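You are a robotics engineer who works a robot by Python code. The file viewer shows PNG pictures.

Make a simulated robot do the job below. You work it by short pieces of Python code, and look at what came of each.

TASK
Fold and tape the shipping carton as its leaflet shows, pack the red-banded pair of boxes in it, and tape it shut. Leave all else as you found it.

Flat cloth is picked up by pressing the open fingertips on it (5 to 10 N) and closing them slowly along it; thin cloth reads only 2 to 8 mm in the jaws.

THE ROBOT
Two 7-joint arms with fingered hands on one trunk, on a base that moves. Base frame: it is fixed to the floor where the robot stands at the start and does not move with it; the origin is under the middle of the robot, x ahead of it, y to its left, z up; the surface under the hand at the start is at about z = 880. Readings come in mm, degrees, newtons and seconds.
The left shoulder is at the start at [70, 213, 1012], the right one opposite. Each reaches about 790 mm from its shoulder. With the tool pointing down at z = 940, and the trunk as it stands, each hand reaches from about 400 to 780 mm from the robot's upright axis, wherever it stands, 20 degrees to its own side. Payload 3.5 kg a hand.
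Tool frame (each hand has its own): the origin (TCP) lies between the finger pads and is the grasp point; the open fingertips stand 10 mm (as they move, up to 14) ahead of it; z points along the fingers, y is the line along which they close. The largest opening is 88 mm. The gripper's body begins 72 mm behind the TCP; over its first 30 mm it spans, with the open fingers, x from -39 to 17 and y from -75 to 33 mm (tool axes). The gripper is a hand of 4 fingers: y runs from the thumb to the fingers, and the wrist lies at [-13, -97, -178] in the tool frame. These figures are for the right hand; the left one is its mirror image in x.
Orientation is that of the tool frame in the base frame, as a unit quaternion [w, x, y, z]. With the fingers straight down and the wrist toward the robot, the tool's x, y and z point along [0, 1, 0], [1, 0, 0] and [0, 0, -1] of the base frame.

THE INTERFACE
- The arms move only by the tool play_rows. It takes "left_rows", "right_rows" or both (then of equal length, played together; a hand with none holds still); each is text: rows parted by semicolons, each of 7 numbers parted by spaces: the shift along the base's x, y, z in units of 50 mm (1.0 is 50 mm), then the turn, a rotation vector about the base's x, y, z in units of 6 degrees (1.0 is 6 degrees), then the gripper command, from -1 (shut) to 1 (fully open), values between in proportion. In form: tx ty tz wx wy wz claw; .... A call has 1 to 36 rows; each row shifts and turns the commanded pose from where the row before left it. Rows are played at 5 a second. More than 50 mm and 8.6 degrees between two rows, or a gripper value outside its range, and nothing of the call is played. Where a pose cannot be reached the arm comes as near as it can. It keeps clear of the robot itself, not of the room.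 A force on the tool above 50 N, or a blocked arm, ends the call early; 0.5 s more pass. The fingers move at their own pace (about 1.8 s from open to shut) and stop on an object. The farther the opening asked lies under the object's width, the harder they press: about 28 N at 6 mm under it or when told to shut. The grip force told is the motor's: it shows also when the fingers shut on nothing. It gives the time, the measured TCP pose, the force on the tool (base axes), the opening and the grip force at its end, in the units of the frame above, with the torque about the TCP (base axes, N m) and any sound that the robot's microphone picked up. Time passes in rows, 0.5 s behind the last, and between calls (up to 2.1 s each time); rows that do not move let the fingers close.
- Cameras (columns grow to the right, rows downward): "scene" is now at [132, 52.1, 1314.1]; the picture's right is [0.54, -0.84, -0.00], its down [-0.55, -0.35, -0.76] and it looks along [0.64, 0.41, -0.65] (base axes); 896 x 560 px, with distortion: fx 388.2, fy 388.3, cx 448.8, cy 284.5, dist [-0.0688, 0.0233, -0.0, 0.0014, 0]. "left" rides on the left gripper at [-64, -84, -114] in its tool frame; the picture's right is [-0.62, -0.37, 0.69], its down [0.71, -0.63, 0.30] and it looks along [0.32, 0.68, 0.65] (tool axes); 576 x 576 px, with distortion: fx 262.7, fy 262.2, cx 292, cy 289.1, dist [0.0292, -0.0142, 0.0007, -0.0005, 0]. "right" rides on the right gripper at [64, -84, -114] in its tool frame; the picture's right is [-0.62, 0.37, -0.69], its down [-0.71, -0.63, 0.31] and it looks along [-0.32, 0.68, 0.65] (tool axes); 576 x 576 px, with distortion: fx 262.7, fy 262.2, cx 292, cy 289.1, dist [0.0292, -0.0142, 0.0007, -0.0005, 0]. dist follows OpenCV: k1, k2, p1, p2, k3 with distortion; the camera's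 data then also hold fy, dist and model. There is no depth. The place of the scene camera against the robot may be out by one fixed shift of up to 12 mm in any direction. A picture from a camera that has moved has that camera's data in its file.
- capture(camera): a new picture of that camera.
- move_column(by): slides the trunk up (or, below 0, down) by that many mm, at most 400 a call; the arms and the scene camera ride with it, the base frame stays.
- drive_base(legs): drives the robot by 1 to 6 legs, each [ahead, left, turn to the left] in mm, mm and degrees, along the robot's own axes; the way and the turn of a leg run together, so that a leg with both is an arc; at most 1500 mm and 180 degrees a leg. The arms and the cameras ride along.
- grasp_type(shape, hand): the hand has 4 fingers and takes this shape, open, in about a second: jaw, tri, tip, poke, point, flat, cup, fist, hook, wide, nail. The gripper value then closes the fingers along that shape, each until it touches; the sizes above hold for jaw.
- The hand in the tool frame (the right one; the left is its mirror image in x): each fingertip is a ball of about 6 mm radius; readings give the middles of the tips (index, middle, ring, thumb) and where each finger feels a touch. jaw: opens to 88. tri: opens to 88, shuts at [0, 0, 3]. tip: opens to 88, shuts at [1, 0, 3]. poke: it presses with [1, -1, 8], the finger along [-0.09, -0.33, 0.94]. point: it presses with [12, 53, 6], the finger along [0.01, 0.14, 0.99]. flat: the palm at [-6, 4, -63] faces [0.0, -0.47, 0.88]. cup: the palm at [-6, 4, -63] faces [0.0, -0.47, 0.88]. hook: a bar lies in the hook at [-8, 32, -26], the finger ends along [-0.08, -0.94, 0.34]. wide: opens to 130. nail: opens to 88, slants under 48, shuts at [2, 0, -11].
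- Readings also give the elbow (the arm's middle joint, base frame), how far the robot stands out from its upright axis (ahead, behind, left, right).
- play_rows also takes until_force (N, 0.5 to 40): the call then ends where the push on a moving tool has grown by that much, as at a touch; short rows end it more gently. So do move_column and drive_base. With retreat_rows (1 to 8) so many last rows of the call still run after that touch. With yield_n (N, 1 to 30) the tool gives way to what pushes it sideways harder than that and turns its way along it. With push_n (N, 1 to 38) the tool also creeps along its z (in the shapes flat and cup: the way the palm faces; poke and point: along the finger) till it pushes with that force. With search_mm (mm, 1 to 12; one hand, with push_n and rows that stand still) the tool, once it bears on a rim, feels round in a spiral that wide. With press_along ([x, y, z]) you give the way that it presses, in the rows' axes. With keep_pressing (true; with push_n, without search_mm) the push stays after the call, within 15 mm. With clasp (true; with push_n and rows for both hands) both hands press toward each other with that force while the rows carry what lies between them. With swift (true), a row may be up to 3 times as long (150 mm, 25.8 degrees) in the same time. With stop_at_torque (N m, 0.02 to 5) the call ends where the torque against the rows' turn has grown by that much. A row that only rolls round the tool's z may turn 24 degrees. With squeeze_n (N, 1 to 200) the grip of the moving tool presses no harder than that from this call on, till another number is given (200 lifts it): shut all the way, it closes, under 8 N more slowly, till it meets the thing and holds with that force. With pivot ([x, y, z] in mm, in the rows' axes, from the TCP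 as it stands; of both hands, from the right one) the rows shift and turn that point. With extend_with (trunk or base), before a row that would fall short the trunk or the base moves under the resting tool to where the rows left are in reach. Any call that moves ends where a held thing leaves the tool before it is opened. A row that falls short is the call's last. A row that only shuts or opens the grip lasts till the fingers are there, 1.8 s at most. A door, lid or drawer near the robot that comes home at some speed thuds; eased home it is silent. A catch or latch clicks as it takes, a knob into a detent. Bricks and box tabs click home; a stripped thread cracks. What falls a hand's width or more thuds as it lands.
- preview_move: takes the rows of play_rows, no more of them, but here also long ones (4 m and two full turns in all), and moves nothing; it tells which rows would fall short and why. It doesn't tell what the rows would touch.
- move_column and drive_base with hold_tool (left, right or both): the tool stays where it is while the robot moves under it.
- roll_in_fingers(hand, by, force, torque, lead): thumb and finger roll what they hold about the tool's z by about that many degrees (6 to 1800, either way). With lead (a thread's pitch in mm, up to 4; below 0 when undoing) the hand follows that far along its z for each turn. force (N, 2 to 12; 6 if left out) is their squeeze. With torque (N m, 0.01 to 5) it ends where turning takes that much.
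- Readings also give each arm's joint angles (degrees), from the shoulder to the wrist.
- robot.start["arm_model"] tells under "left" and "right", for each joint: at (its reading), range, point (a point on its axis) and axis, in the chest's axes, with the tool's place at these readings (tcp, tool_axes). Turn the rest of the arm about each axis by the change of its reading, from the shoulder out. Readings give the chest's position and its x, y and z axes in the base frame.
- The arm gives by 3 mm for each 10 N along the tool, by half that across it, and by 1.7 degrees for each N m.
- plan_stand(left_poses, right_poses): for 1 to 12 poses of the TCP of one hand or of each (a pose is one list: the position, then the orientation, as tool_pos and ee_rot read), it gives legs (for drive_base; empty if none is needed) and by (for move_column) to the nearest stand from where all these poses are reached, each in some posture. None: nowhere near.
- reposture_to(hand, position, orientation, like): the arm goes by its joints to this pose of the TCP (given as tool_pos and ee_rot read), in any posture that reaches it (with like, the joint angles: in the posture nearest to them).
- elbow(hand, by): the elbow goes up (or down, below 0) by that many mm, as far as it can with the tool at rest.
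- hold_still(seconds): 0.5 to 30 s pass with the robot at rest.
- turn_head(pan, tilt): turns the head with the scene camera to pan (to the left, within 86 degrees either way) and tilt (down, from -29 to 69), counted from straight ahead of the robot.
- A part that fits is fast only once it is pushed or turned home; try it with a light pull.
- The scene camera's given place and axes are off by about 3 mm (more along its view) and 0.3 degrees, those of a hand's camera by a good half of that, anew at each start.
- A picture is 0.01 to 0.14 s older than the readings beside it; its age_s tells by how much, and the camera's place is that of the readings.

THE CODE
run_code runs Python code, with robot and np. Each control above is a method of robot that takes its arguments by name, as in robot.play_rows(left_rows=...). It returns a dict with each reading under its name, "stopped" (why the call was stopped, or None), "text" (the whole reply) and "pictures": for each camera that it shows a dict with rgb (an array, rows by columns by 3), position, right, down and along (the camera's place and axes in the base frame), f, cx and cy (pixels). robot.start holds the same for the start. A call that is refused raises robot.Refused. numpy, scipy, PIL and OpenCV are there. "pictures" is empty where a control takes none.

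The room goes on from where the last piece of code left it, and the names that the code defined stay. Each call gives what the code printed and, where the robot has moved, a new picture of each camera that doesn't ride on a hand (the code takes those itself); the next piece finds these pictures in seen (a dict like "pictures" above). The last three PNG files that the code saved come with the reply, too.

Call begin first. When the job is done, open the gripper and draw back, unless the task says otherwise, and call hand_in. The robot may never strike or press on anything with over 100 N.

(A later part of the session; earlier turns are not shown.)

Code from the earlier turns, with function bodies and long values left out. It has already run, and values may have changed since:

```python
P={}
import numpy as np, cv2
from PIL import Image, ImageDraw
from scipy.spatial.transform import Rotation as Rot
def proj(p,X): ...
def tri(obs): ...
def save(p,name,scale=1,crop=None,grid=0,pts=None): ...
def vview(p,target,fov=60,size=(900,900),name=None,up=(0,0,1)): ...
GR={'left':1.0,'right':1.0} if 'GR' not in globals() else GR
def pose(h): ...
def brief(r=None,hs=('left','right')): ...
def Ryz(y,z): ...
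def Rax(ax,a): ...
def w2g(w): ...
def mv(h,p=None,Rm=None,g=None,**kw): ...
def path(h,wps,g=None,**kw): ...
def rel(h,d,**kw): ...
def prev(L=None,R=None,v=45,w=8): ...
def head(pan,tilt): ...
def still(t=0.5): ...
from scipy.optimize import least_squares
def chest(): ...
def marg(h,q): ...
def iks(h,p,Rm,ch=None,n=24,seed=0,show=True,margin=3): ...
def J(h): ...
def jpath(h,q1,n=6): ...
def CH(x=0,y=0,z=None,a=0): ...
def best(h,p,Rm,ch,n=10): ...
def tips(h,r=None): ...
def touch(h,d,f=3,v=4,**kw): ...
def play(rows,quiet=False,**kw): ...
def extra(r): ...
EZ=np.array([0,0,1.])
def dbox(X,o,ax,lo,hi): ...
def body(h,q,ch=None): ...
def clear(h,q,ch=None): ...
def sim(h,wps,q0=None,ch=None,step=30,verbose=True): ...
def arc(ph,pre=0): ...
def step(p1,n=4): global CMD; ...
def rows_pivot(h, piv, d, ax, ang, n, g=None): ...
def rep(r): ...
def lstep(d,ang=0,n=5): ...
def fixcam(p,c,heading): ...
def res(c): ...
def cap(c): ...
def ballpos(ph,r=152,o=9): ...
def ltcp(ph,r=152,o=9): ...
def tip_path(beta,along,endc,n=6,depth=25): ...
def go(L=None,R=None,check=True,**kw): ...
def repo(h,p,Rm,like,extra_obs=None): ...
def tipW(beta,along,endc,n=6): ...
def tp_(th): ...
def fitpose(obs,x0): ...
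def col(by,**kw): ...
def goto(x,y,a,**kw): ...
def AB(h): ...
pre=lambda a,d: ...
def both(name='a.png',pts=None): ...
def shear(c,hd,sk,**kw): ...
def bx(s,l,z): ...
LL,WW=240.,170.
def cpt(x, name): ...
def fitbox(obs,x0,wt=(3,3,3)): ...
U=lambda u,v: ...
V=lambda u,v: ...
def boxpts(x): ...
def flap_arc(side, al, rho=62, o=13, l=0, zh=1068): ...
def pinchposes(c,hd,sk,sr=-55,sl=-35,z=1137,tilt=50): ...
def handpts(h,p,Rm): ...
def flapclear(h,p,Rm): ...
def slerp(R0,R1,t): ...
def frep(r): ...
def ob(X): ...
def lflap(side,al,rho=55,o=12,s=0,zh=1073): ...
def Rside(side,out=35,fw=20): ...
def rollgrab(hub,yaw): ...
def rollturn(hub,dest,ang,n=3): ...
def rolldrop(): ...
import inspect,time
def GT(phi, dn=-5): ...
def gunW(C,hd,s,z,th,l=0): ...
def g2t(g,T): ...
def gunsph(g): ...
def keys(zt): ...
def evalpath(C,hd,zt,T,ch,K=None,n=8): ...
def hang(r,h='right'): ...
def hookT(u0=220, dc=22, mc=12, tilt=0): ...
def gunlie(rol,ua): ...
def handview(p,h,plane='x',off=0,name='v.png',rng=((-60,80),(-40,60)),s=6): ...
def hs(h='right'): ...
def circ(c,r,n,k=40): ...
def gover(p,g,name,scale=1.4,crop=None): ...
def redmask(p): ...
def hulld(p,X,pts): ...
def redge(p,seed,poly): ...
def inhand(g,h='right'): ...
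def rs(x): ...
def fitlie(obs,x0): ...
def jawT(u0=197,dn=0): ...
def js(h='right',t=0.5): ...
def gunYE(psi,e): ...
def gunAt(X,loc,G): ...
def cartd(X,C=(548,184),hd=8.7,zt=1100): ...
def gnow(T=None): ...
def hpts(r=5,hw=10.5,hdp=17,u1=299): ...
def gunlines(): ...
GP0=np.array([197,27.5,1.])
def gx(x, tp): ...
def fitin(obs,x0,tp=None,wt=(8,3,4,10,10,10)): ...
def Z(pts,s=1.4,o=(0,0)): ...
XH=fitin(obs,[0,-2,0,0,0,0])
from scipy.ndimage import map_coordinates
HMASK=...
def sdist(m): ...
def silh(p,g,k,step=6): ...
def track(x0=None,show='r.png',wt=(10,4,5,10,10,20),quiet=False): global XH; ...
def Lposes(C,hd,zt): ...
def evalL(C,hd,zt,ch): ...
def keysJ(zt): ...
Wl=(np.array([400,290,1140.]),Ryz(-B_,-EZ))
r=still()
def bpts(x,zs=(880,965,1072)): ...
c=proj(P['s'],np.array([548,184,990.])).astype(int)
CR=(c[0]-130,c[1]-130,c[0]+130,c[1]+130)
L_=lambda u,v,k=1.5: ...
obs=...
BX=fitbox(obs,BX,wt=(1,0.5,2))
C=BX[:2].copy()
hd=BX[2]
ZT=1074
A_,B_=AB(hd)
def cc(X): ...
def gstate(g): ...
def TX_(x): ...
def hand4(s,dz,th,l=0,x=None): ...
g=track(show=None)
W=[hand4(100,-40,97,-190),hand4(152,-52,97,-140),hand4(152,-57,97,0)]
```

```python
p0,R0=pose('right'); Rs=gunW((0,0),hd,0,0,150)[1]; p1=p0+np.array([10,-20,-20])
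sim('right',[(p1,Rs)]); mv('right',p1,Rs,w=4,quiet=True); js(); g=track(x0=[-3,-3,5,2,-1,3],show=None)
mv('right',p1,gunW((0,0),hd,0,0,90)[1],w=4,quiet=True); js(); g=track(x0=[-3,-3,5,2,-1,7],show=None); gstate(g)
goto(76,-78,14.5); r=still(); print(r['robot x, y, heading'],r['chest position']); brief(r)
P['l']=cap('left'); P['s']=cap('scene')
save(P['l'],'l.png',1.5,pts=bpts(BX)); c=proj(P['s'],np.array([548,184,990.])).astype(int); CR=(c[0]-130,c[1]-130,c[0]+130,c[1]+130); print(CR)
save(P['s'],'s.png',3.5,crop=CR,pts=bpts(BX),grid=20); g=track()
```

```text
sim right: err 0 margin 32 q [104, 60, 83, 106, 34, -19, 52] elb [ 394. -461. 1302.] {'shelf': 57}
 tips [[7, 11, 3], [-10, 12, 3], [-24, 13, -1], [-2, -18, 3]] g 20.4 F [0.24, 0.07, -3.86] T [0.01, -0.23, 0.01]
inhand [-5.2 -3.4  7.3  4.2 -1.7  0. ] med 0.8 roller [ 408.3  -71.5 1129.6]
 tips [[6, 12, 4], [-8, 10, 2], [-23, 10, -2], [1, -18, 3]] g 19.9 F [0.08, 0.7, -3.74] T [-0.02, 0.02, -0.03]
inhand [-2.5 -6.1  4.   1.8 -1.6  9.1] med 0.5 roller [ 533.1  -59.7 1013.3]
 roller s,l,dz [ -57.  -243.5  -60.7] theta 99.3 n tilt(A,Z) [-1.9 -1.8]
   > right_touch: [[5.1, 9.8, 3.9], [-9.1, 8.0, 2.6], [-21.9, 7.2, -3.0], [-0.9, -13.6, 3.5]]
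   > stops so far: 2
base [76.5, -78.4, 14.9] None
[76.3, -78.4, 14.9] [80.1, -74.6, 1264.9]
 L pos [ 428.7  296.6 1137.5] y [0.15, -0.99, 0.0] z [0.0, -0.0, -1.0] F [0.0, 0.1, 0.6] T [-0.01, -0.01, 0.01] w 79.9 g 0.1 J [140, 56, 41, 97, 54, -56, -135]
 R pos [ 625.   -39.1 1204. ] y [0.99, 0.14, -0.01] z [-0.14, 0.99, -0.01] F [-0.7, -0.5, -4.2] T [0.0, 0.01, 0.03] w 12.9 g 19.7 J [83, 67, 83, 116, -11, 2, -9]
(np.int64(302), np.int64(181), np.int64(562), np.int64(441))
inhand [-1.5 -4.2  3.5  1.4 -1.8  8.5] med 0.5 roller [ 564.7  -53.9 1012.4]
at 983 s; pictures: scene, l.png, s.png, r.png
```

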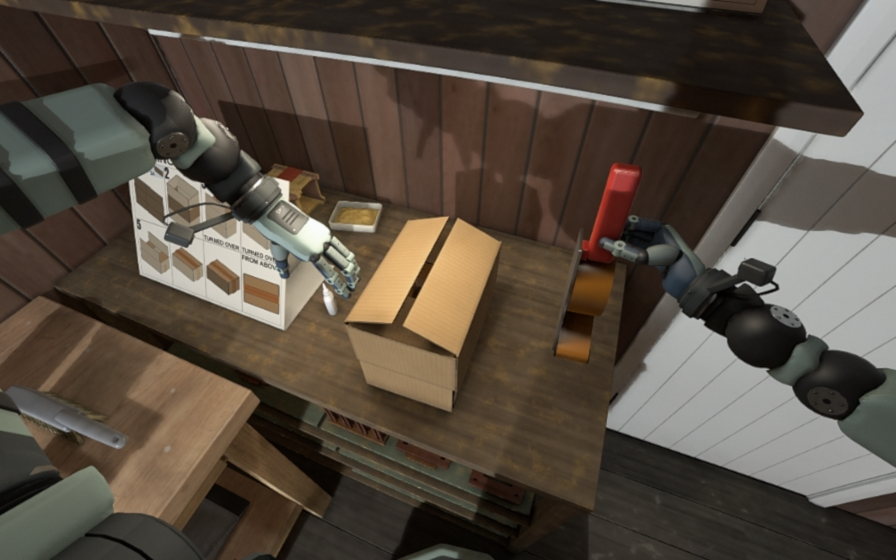

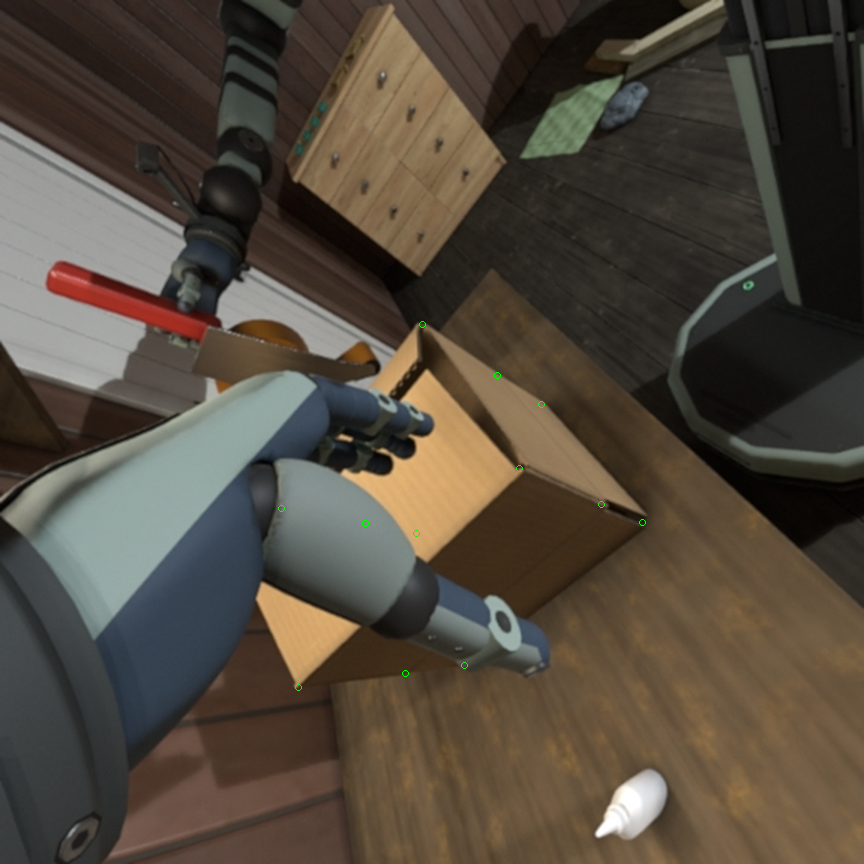

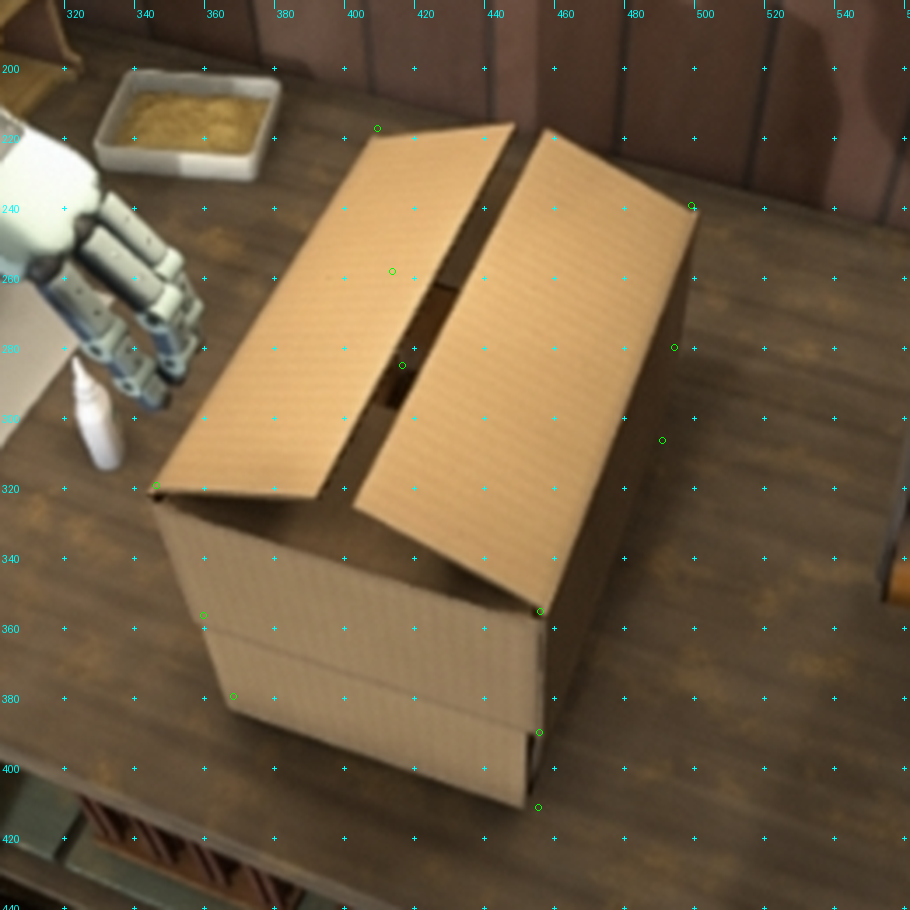

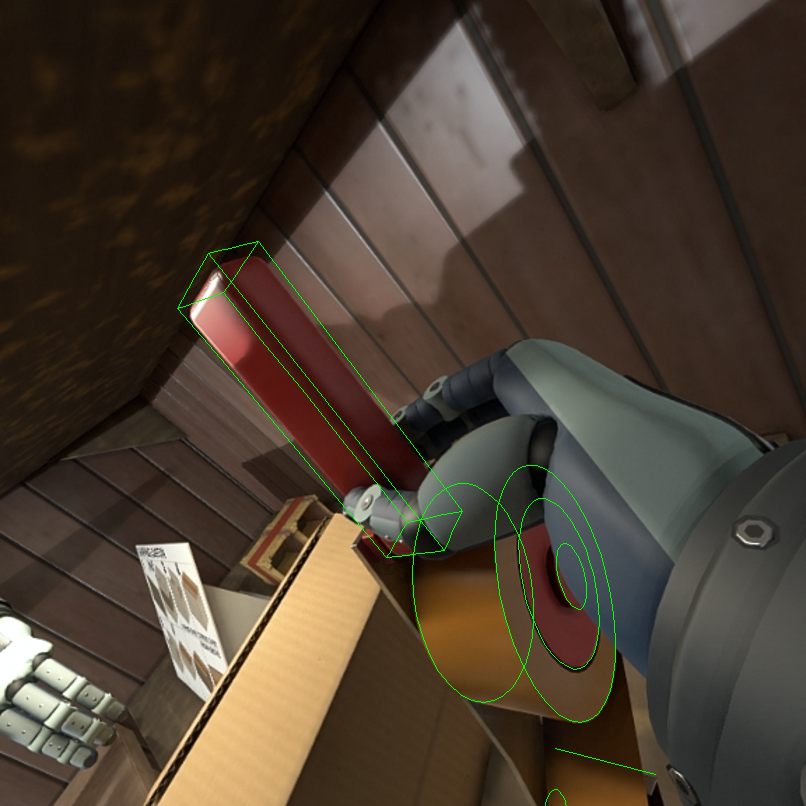

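```python
obs=[(P['s'],(-1,1,1072),(344,320.5)),(P['s'],(-1,-1,1072),(457,354)),(P['s'],(1,-1,1072),(500.3,241)),(P['s'],(1,1,1072),(407,219.3)),(P['s'],(-1,-1,965),(455.5,389.5)),
(P['l'],(-1,-1,1072),L_(420,322)),(P['l'],(-1,1,1072),L_(520,468)),(P['l'],(1,1,1072),L_(298,688)),(P['l'],(-1,1,880),L_(645,520))]
BX=fitbox(obs,BX,wt=(1,0.5,2)); C=BX[:2].copy(); hd=BX[2]; A_,B_=AB(hd)
W=[hand4(110,-50,96,-200),hand4(152,-55,94,-140),hand4(152,-57,94,0)]
sim('right',W); prev(R=W); sim('right',W+[hand4(*k,x=np.zeros(6)) for k in [(132,0,90),(120,12,95),(0,12,90),(-120,12,60),(-132,0,38),(-132,-75,28),(-135,-75,65)]])
path('right',W,v=15,quiet=True); r=js(t=1); g=track(); gstate(g); brief(r,('right',))
P['s']=cap('scene'); c=proj(P['s'],g[0]+EZ*120).astype(int); CR=(c[0]-110,c[1]-125,c[0]+110,c[1]+125); gover(P['s'],g,'s.png',4,CR)
```

```text
box [552.9 189.2   8.3   1.4  -0.5   0.4   2.6] res [1, -1, -1, 0, -2, -2, 2, -2, 0, 0, 1, 1, 0, -1, 2, -1, 0, 0]
 sim right: err 0 margin 29 q [83, 6, 82, 46, -15, -5, -1] elb [ 485. -193. 1224.] {}
every row is in reach
right fingertips at the last pose, as now bent (base frame): [[760.0, 219.0, 1219.0], [760.0, 219.0, 1206.0], [760.0, 214.0, 1192.0], [731.0, 214.0, 1213.0]]
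 sim right: err 0 margin 8 q [42, 15, 85, 131, -54, 29, -101] elb [ 398. -264. 1044.] {'shelf': 21}
 tips [[5, 12, 3], [-9, 12, 3], [-23, 10, 0], [-2, -17, 3]] g 20.2 F [-0.17, -0.06, -4.32] T [-0.02, 0.09, -0.02]
inhand [-0.3  0.  11.5 29.6 -1.   9.9] med 1.0 roller [ 709.2  202.2 1021.8]
 roller s,l,dz [156.5  -9.8 -52.2] theta 95.1 n tilt(A,Z) [-28.1   1.2]
 R pos [ 748.4  215.1 1215.5] y [0.99, 0.12, 0.07] z [-0.12, 0.99, 0.03] F [0.4, 0.4, -4.5] T [-0.02, 0.09, -0.02] w 12.2 g 20.2 J [82, 8, 86, 49, -13, -4, -5]
at 994 s; pictures: scene, r.png, s.png
```

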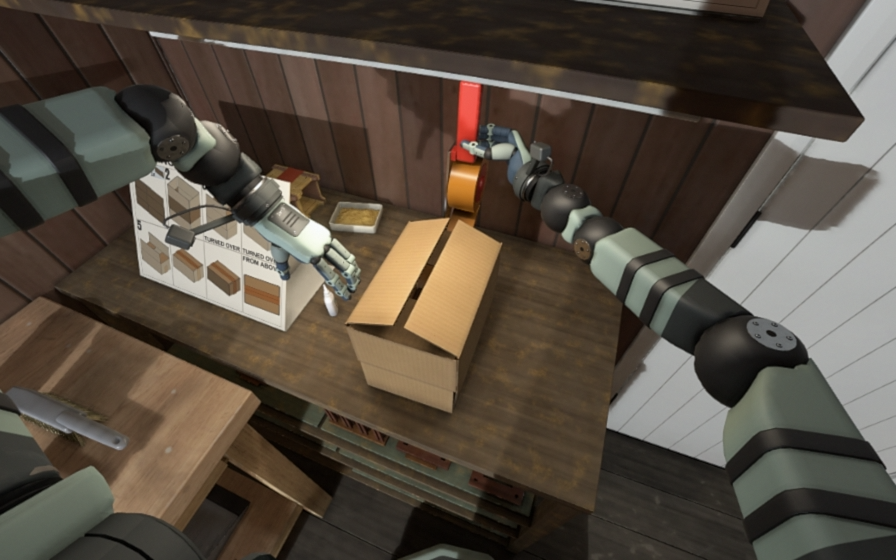

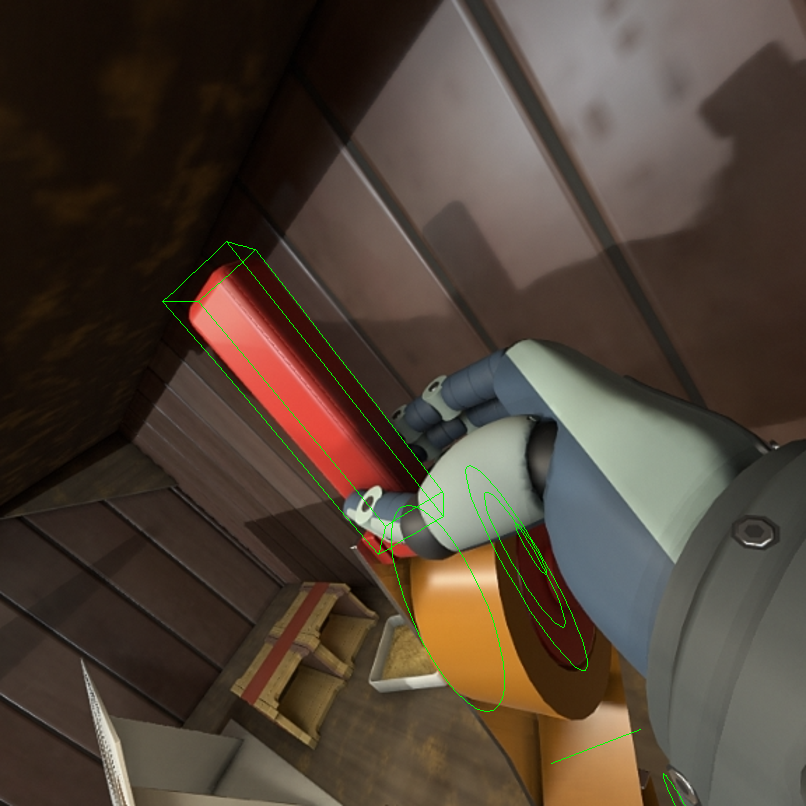

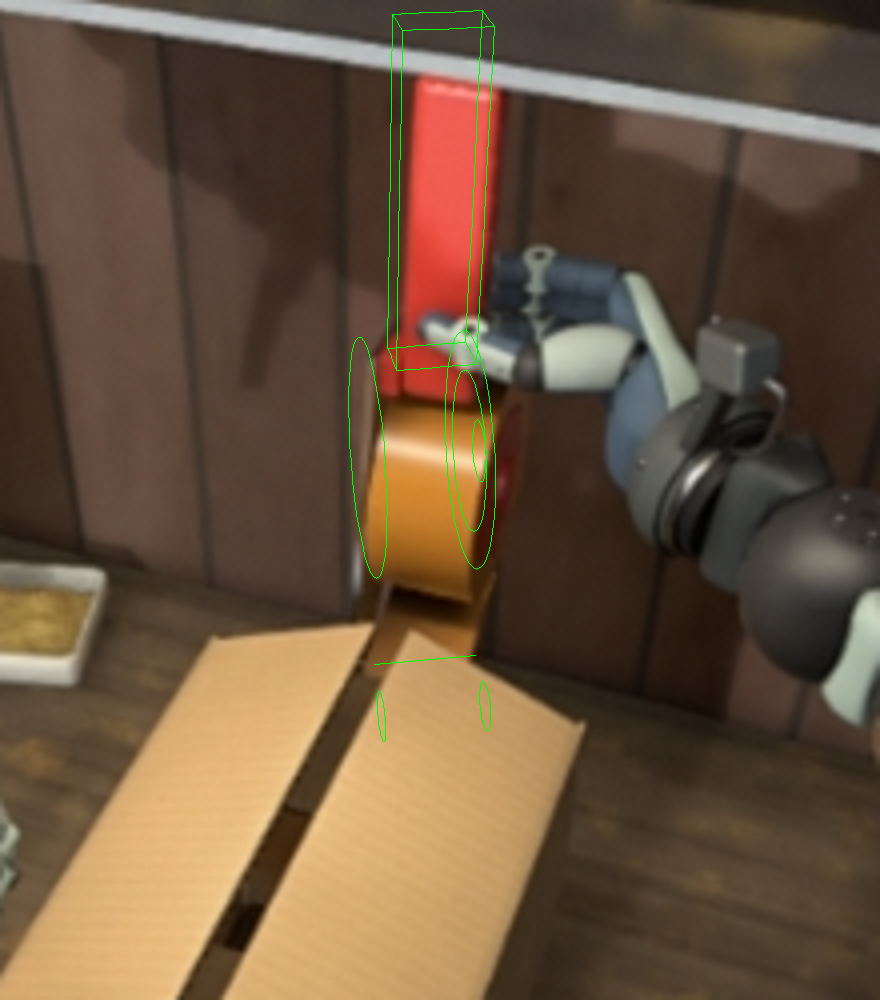

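```python
XP=np.array([-2,-4,4.5,2,-1,8.])
def track(x0=None,show='r.png',wt=(3,1,1.5,1.5,4,20),quiet=False,usehub=False):
    global XH
    p=P['r']=cap('right'); tp=pose('right'); a=cv2.GaussianBlur(p['rgb'],(3,3),0).astype(float)+1; R_,G_,B_=a[...,0],a[...,1],a[...,2]
    red=sdist((R_>1.62*G_)&(B_>0.7*G_)|((R_>200)&(R_>1.3*G_)&(B_>0.85*G_))); org=sdist((B_<0.62*G_)&(R_>1.3*G_)&(B_<0.42*R_))
    best_=None
    for a0 in ([XH[5],XH[5]-6,XH[5]+6] if x0 is None else [x0[5]]):
      x=np.array(XH if x0 is None else x0,float); x[5]=a0; xp=XP.copy(); xp[[0,4,5]]=x[[0,4,5]]
      for it,fs in enumerate((4,2,1.5)):
        g=gx(x,tp); S=[]
        for k,D in (('handle',red),('roll',org))+((('hub',red),) if usehub else ()):
            X=silh(p,g,k); uv=np.array(proj(p,g[0]+X@g[1].T))
            ok=np.array([cv2.pointPolygonTest(HMASK,tuple(q),False)<0 and 2<q[0]<573 and 2<q[1]<573 for q in uv.astype(float)])
            if k=='handle': ok&=X[:,0]>200
            if k=='roll': ok&=(X[:,2]>10)&(X[:,0]>108)
            S.append((X[ok],D,1/np.sqrt(max(ok.sum(),10)/20)))
        def rs(x):
            g=gx(x,tp); r=[]
            for X,D,w in S:
                if len(X): uv=np.array(proj(p,g[0]+X@g[1].T)).reshape(-1,2); e=map_coordinates(D,[uv[:,1],uv[:,0]],order=1,mode='nearest'); r.append(w*np.sign(e)*fs*np.sqrt(np.log1p((e/fs)**2)))
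            return np.r_[np.concatenate(r),(x-xp)/np.array(wt)*1.5]
        o=least_squares(rs,x); x=o.x
      if best_ is None or o.cost<best_.cost: best_=o
    o=best_; XH=o.x; g=gx(XH,tp)
    if not quiet: print('inhand',np.round(XH,1),'med',np.round(np.median(abs(o.fun[:-6])),1),end=' ')
    if show: gover(p,g,show)
    return g
XH=XP.copy(); g=track(); gstate(g); gover(P['s'],g,'s.png',4,CR)
```

```text
inhand [-3.3 -4.6  7.1  2.1 -1.2  8.5] med 0.4  roller s,l,dz [151.1   5.6 -56.3] theta 94.2 n tilt(A,Z) [-0.6  0.7]
at 996 s; pictures: r.png, s.png
```

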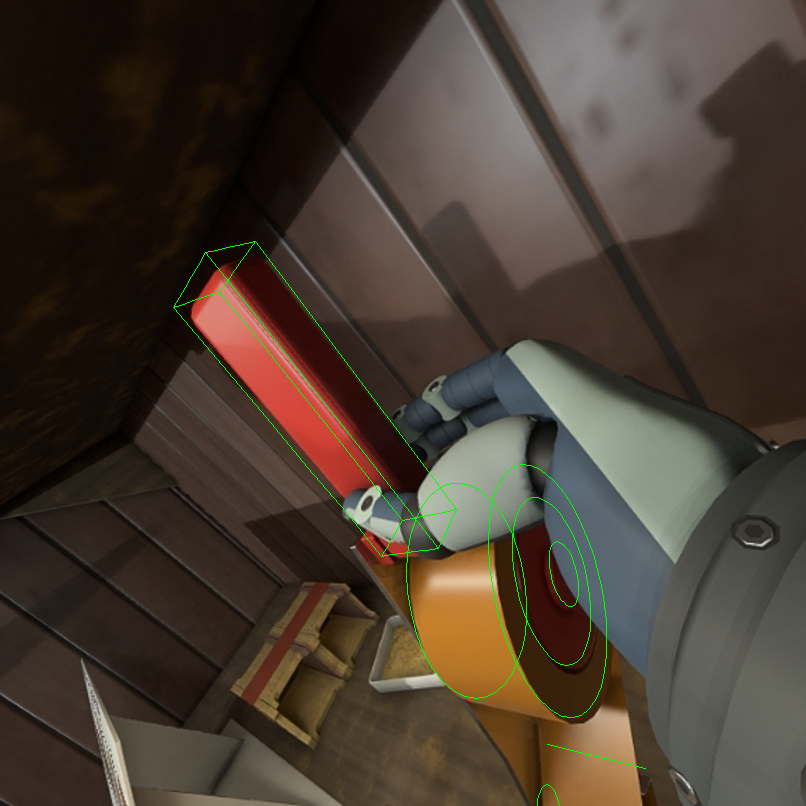

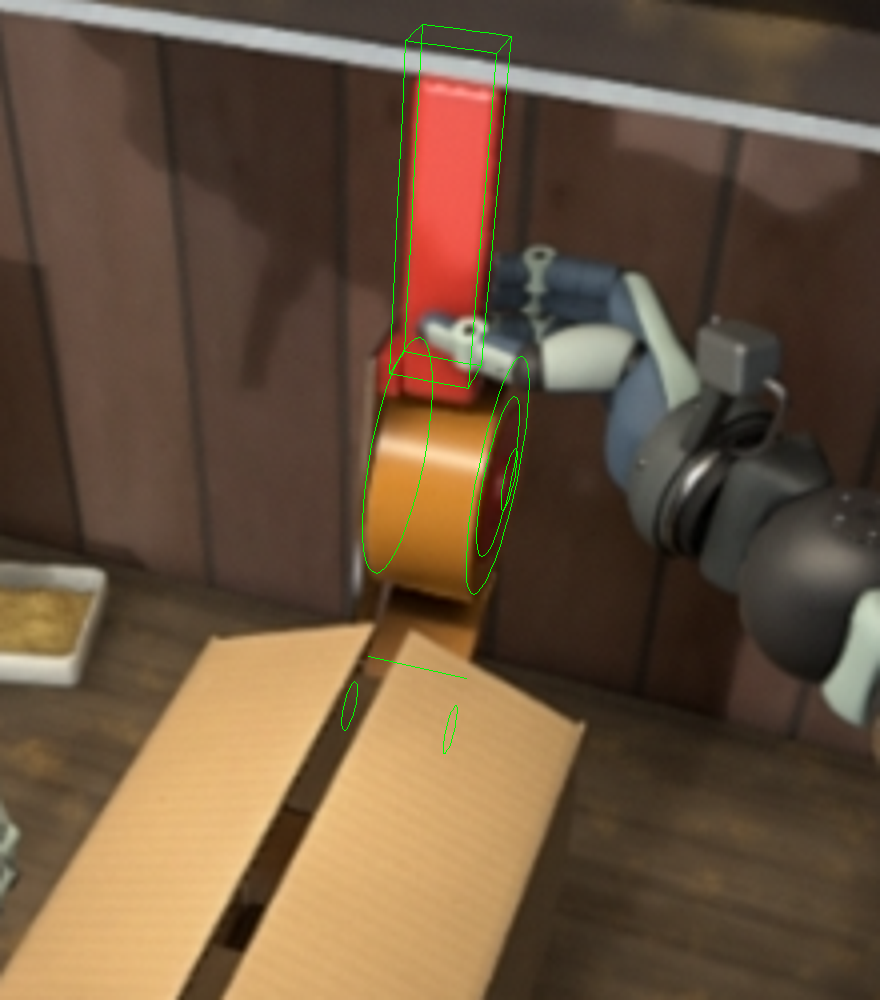

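```python
rel('right',-B_*4,v=4,quiet=True)
c3=np.r_[C,0]; Ra=Ryz(-B_,-EZ)
W=[(c3-A_*80+B_*40+EZ*1128,Ra),(c3-A_*40+B_*0+EZ*1122,Ra)]
sim('left',W+[(c3-A_*40+EZ*1083,Ra)])
path('left',W,g=w2g(58),quiet=True)
r=mv('left',c3-A_*40+EZ*1078,Ra,v=4,until_force=13,quiet=True)
def ls(t=0.5):
    r=still(t); f=lambda v:np.round([np.dot(v,A_),np.dot(v,B_),v[2]],1).tolist()
    print(' L',np.round(cc(r['left_tool_pos'])-[0,0,ZT],1).tolist(),'F',f(r['left_mean force']),' | R F',f(np.array(r['right_mean force'])+[0,0,4.05]),'T',np.round([np.dot(r['right_wrist_torque'],A_),np.dot(r['right_wrist_torque'],B_),r['right_wrist_torque'][2]],2).tolist()); return r
r=ls(1); print(r['left_fingertips'],r.get('left_touch')); P['l']=cap('left'); save(P['l'],'l.png',1.5)
```

```text
sim left: err 0 margin 33 q [120, 39, 52, 93, 35, -44, -116] elb [ 263.  365. 1374.] {'shelf': 18}
Traceback (most recent call last):
  File "code150", line 5, in <module>
    path('left',W,g=w2g(58),quiet=True)
    ~~~~^^^^^^^^^^^^^^^^^^^^^^^^^^^^^^^
  File "code51", line 13, in go
    if bad: raise RuntimeError(f'{h} clearance {bad}')
            ^^^^^^^^^^^^^^^^^^^^^^^^^^^^^^^^^^^^^^^^^^
RuntimeError: left clearance {'shelf': 18}
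at 999 s; pictures: scene
```

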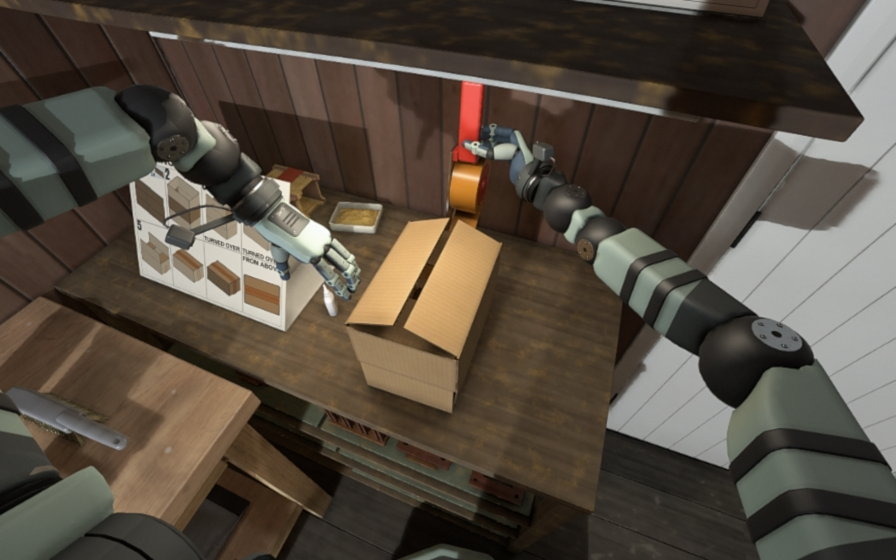

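```python
def ls(t=0.5):
    r=still(t); f=lambda v:np.round([np.dot(v,A_),np.dot(v,B_),v[2]],1).tolist()
    print(' L',np.round(cc(r['left_tool_pos'])-[0,0,ZT],1).tolist(),'F',f(r['left_mean force']),' | R F',f(np.array(r['right_mean force'])+[0,0,4.05]),'T',np.round([np.dot(r['right_wrist_torque'],A_),np.dot(r['right_wrist_torque'],B_),r['right_wrist_torque'][2]],2).tolist()); return r
W=[(c3-A_*95+B_*40+EZ*1124,Ra),(c3-A_*65+B_*0+EZ*1119,Ra)]
sim('left',W+[(c3-A_*60+EZ*1083,Ra)])
path('left',W,g=w2g(58),quiet=True)
r=mv('left',c3-A_*62+EZ*1076,Ra,v=4,until_force=13,quiet=True)
r=ls(1); print(r['left_fingertips'],r.get('left_touch')); P['l']=cap('left'); save(P['l'],'l.png',1.5)
```

```text
sim left: err 0 margin 33 q [121, 42, 52, 99, 36, -42, -115] elb [ 249.  376. 1374.] {'shelf': 37}
   > left_touch: [-, [7.1, 35.9, 10.0], -, [-3.2, -40.1, 9.2]]
   > right_touch: [[4.6, 9.1, 3.6], [-9.5, 8.2, 3.9], [-22.8, 6.0, -2.2], [-1.3, -13.2, 3.5]]
   > stops so far: 2
   > stopped in row 12 (left hand): the force on the tool changed by as much as was asked; the commanded pose now lies on the row's line, as far along as the tool got
 L [-63.5, -1.5, 11.8] F [-0.7, -0.3, 5.5]  | R F [0.1, -0.1, -0.1] T [-0.05, 0.1, 0.01]
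[[-4.3, 34.9, 3.3], [9.1, 36.8, 2.5], [23.2, 34.7, -0.5], [0.5, -35.5, 2.1]] [None, [6.7, 36.2, 9.5], None, [-2.7, -40.9, 9.9]]
at 1006 s; pictures: scene, l.png
```

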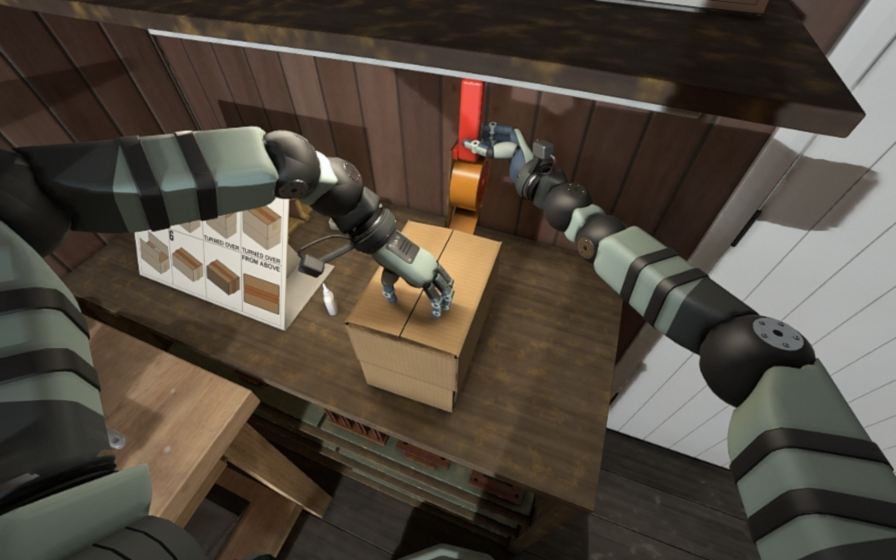

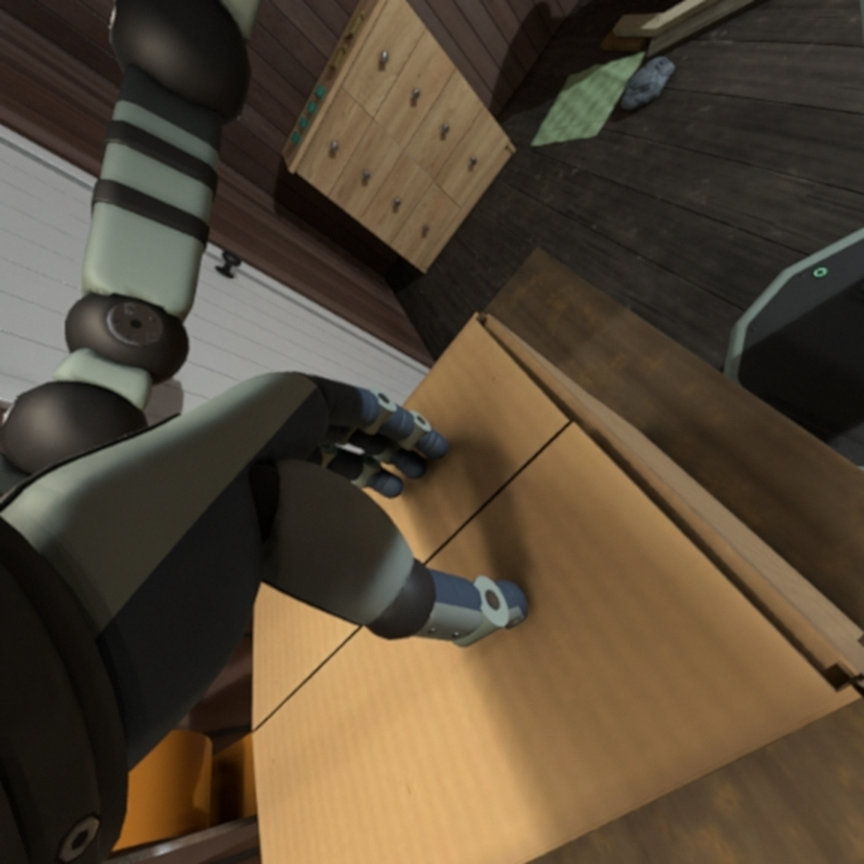

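```python
def presson(h,f,n=8,**kw): return play({h:[[0,0,0,0,0,0,GR[h]]]*n},quiet=True,push_n=f,keep_pressing=True,**kw)
r=presson('left',18); extra(r); r=ls(1); print(r['left_fingertips'],r.get('left_touch'))
P['l']=cap('left'); P['s']=cap('scene')
def topview(p,name,z=None,sr=(-150,170),lr=(-110,110),s=3):
    z=ZT if z is None else z
    ll,ss=np.meshgrid(np.arange(lr[1],lr[0],-1/s),np.arange(sr[1],sr[0],-1/s))
    X=np.r_[C,z]+ss[...,None]*A_+ll[...,None]*B_; uv=np.array(proj(p,X.reshape(-1,3))).reshape(ss.shape+(2,)).astype(np.float32)
    uv[((X-np.array(p['position']))@np.array(p['along']))<0.45*np.linalg.norm(X-np.array(p['position']),axis=-1)]=-9
    im=Image.fromarray(cv2.remap(p['rgb'],uv[...,0],uv[...,1],cv2.INTER_CUBIC)); d=ImageDraw.Draw(im)
    for a in range(-140,170,20):
        if sr[0]<a<sr[1]: d.text((2,(sr[1]-a)*s),str(a),fill=(0,255,255))
        for b in range(-100,101,20): d.ellipse([(lr[1]-b)*s-1,(sr[1]-a)*s-1,(lr[1]-b)*s+1,(sr[1]-a)*s+1],fill=(0,255,255))
    for b in range(-100,101,20): d.text(((lr[1]-b)*s,2),str(b),fill=(0,255,255))
    if name: im.save(name)
    return np.array(im)
Image.fromarray(np.hstack([topview(P['l'],None,1075),topview(P['s'],None,1075)])).save('a.png')
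```

```text
> left_mean force: [-0.58, 0.11, 15.72]
   > left_touch: [[-8.6, 37.5, 8.3], [6.0, 35.4, 10.3], -, [-2.9, -42.6, 9.5]]
   > right_mean force: [-0.05, -0.24, -4.08]
   > right_touch: [[5.1, 9.2, 4.8], [-8.4, 8.2, 3.9], [-23.0, 6.3, -2.3], [-1.5, -14.0, 3.0]]
   > stops so far: 2
 L [-61.5, -2.8, 8.1] F [-0.4, 0.1, 18.7]  | R F [-0.0, 0.1, 0.1] T [0.02, 0.07, 0.02]
[[-4.3, 34.9, 3.3], [8.7, 33.2, 2.1], [23.2, 34.7, -0.5], [0.1, -36.1, 2.4]] [[-7.9, 37.8, 10.0], None, None, [-2.6, -40.5, 8.3]]
at 1009 s; pictures: scene, a.png
```

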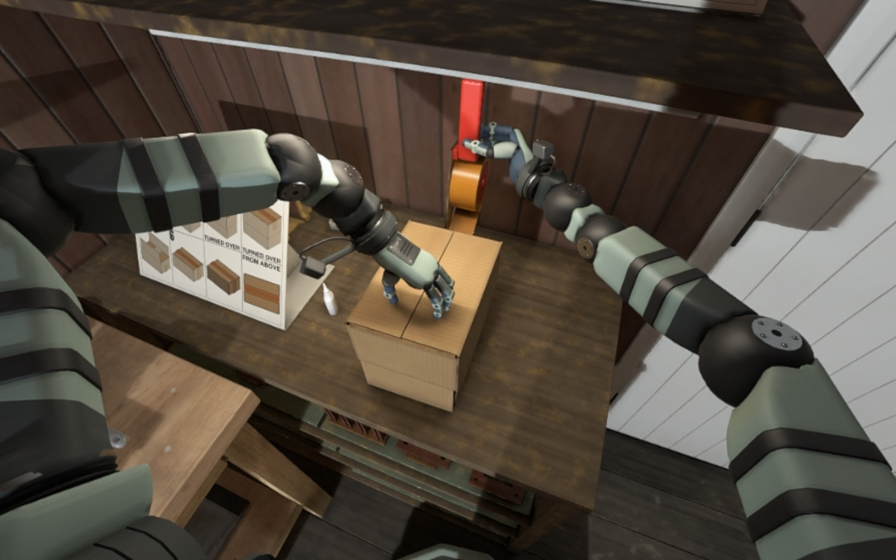

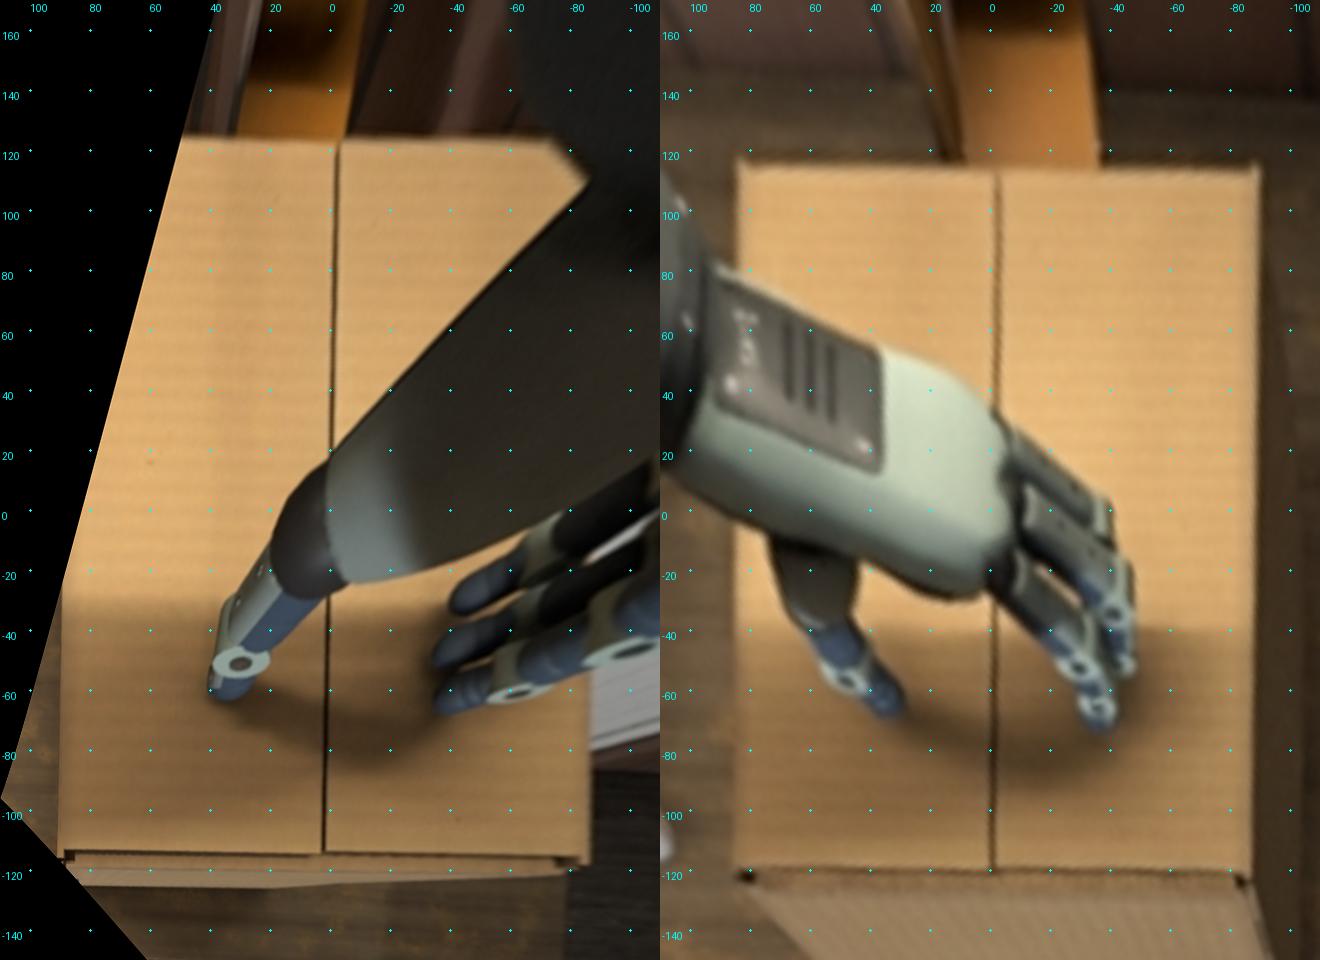

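```python
g=track(show=None); gstate(g)
CMDR=list(pose('right'))
def rstep(ds=0,dz=0,dl=0,dth=0,v=3,w=2,trk=True,t=1,**kw):
    # steps add up on the commanded pose; dth turns the hand about the TCP
    CMDR[0]=CMDR[0]+A_*ds+B_*dl+EZ*dz; CMDR[1]=Rax(B_,dth)@CMDR[1]
    r=mv('right',CMDR[0],CMDR[1],v=v,w=w,quiet=True,**kw)
    for k in r:
        if 'sound' in k or 'heard' in k: print('SOUND',r[k])
    r=ls(t)
    if trk: gstate(track(show=None))
    return r
for i in range(5):
    r=rstep(ds=-10 if i<2 else -7)
    if np.dot(r['right_mean force'],A_)>1.6: break
P['l']=cap('left'); save(P['l'],'l.png',1.5); gover(P['r'],gx(XH,pose('right')),'r.png')
```

```text
inhand [-2.  -5.2  5.9  2.2  0.2  7.4] med 0.4  roller s,l,dz [153.7   4.6 -56.5] theta 93.1 n tilt(A,Z) [-0.7  2.1]
 L [-61.6, -3.3, 8.0] F [-0.4, -0.6, 17.5]  | R F [-0.0, -0.3, 0.1] T [-0.03, 0.02, -0.01]
inhand [-3.1 -5.   5.9  3.   0.2  7.5] med 0.5  roller s,l,dz [144.    4.8 -58.2] theta 93.2 n tilt(A,Z) [-1.5  2. ]
 L [-61.6, -3.3, 8.0] F [-0.8, -0.1, 17.5]  | R F [0.4, 0.2, 0.1] T [0.0, 0.01, 0.02]
inhand [-3.7 -5.4  5.9  2.2  1.   5.4] med 0.6  roller s,l,dz [140.4   6.6 -59.6] theta 91.0 n tilt(A,Z) [-0.8  2.8]
 L [-61.6, -3.3, 8.0] F [-0.7, -0.5, 17.4]  | R F [0.4, 0.1, -0.1] T [-0.0, -0.1, 0.01]
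inhand [-4.2 -6.1  6.9  2.2  0.8  3.6] med 0.4  roller s,l,dz [139.5   5.6 -59.9] theta 89.1 n tilt(A,Z) [-0.8  2.6]
 L [-61.6, -3.3, 8.0] F [-0.6, -0.3, 17.7]  | R F [1.1, 0.1, -0.0] T [-0.01, -0.16, -0.02]
inhand [-3.9 -3.8  6.9  1.5  3.9 -0.2] med 0.4  roller s,l,dz [148.7  19.4 -62.1] theta 85.5 n tilt(A,Z) [-0.2  5.7]
 L [-61.5, -3.3, 8.0] F [-0.7, -0.0, 17.5]  | R F [1.4, 0.2, 0.0] T [-0.05, -0.23, -0.03]
inhand [-5.6 -4.1  5.4  2.5  4.6 -2.6] med 0.4  roller s,l,dz [147.8  19.7 -63.5] theta 82.9 n tilt(A,Z) [-1.3  6.2]
at 1021 s; pictures: scene, l.png, r.png
```

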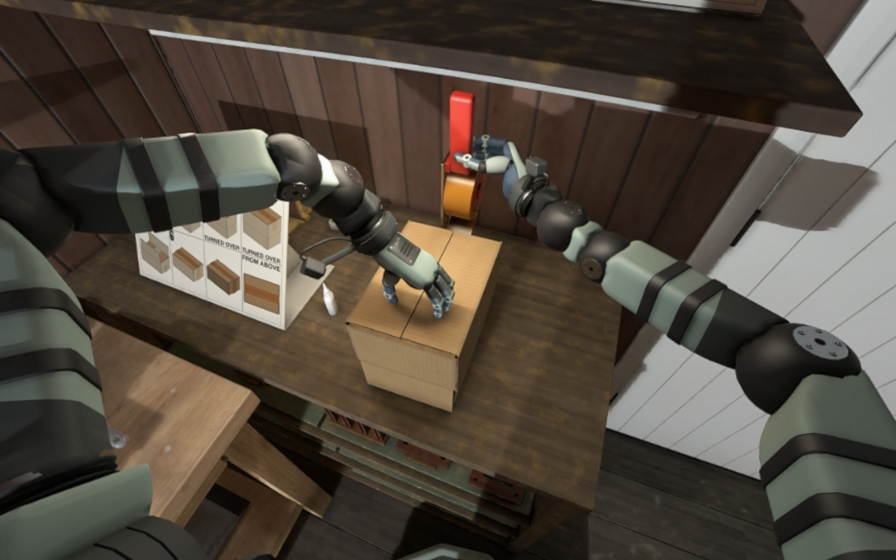

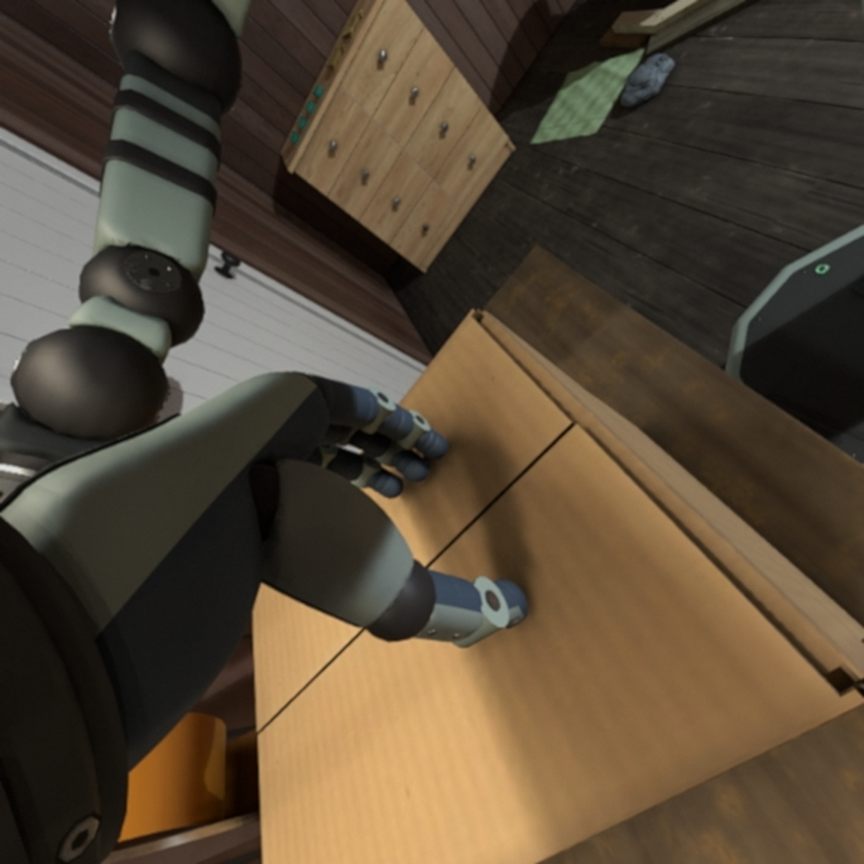

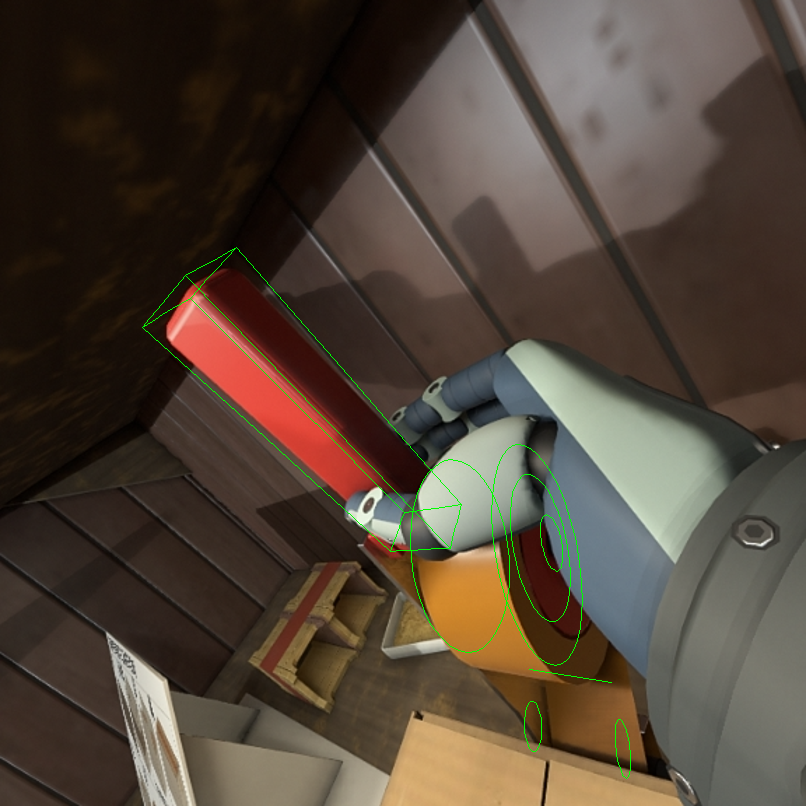

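```python
src=inspect.getsource(track).replace("red=sdist((R_>1.62*G_)&(B_>0.7*G_)|((R_>200)&(R_>1.3*G_)&(B_>0.85*G_)))","red=sdist((R_>2.25*G_)&(B_>0.55*G_)|((R_>130)&(R_>1.4*G_)&(B_>0.78*G_)))").replace("usehub=False","usehub=True")
exec(src); XH=np.array([-3,-4,5,2,-1,0.]); g=track(); gstate(g)
r=rstep(dth=1.5,ds=-1); r=rstep(dth=1.5)
for i in range(3): r=rstep(dz=5,v=2)
gover(P['r'],gx(XH,pose('right')),'r2.png')
```

```text
inhand [-3.4 -5.1  3.9  2.2 -0.8  0.7] med 0.3  roller s,l,dz [135.   -0.4 -61.9] theta 86.4 n tilt(A,Z) [-0.5  0.8]
 L [-63.0, -3.5, 7.8] F [-0.9, -0.2, 17.2]  | R F [1.8, -0.0, 0.0] T [0.01, -0.26, -0.08]
inhand [-3.3 -4.3  3.9  2.2 -0.7 -0.4] med 0.3  roller s,l,dz [135.9   0.4 -60.8] theta 86.4 n tilt(A,Z) [-0.3  1. ]
 L [-63.0, -3.5, 7.8] F [-0.8, -0.4, 17.5]  | R F [2.2, -0.1, -0.3] T [-0.05, -0.33, -0.03]
inhand [-3.1 -4.9  5.   2.1 -0.6 -2.6] med 0.3  roller s,l,dz [135.5   0.2 -59.1] theta 86.3 n tilt(A,Z) [-0.6  1.2]
 L [-63.0, -3.5, 7.8] F [-1.0, -0.2, 17.5]  | R F [2.1, 0.1, -0.3] T [-0.03, -0.36, -0.03]
inhand [-3.2 -4.9  4.1  2.6 -0.5 -2.9] med 0.3  roller s,l,dz [135.4   0.3 -56.6] theta 86.0 n tilt(A,Z) [-1.1  1.2]
 L [-63.0, -3.5, 7.8] F [-0.6, -0.3, 17.4]  | R F [2.2, 0.3, 0.1] T [-0.04, -0.37, -0.02]
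inhand [-2.7 -4.5  3.9  2.6 -0.5 -1.9] med 0.3  roller s,l,dz [135.4  -0.7 -50.2] theta 86.3 n tilt(A,Z) [-1.  1.]
 L [-63.0, -3.5, 7.8] F [-0.9, -0.4, 17.6]  | R F [2.7, -0.2, 0.1] T [-0.03, -0.44, -0.01]
inhand [-2.  -4.6  4.   2.3 -0.8 -2.5] med 0.3  roller s,l,dz [134.8  -0.9 -45.1] theta 86.3 n tilt(A,Z) [-0.7  1. ]
at 1029 s; pictures: scene, r.png, r2.png
```

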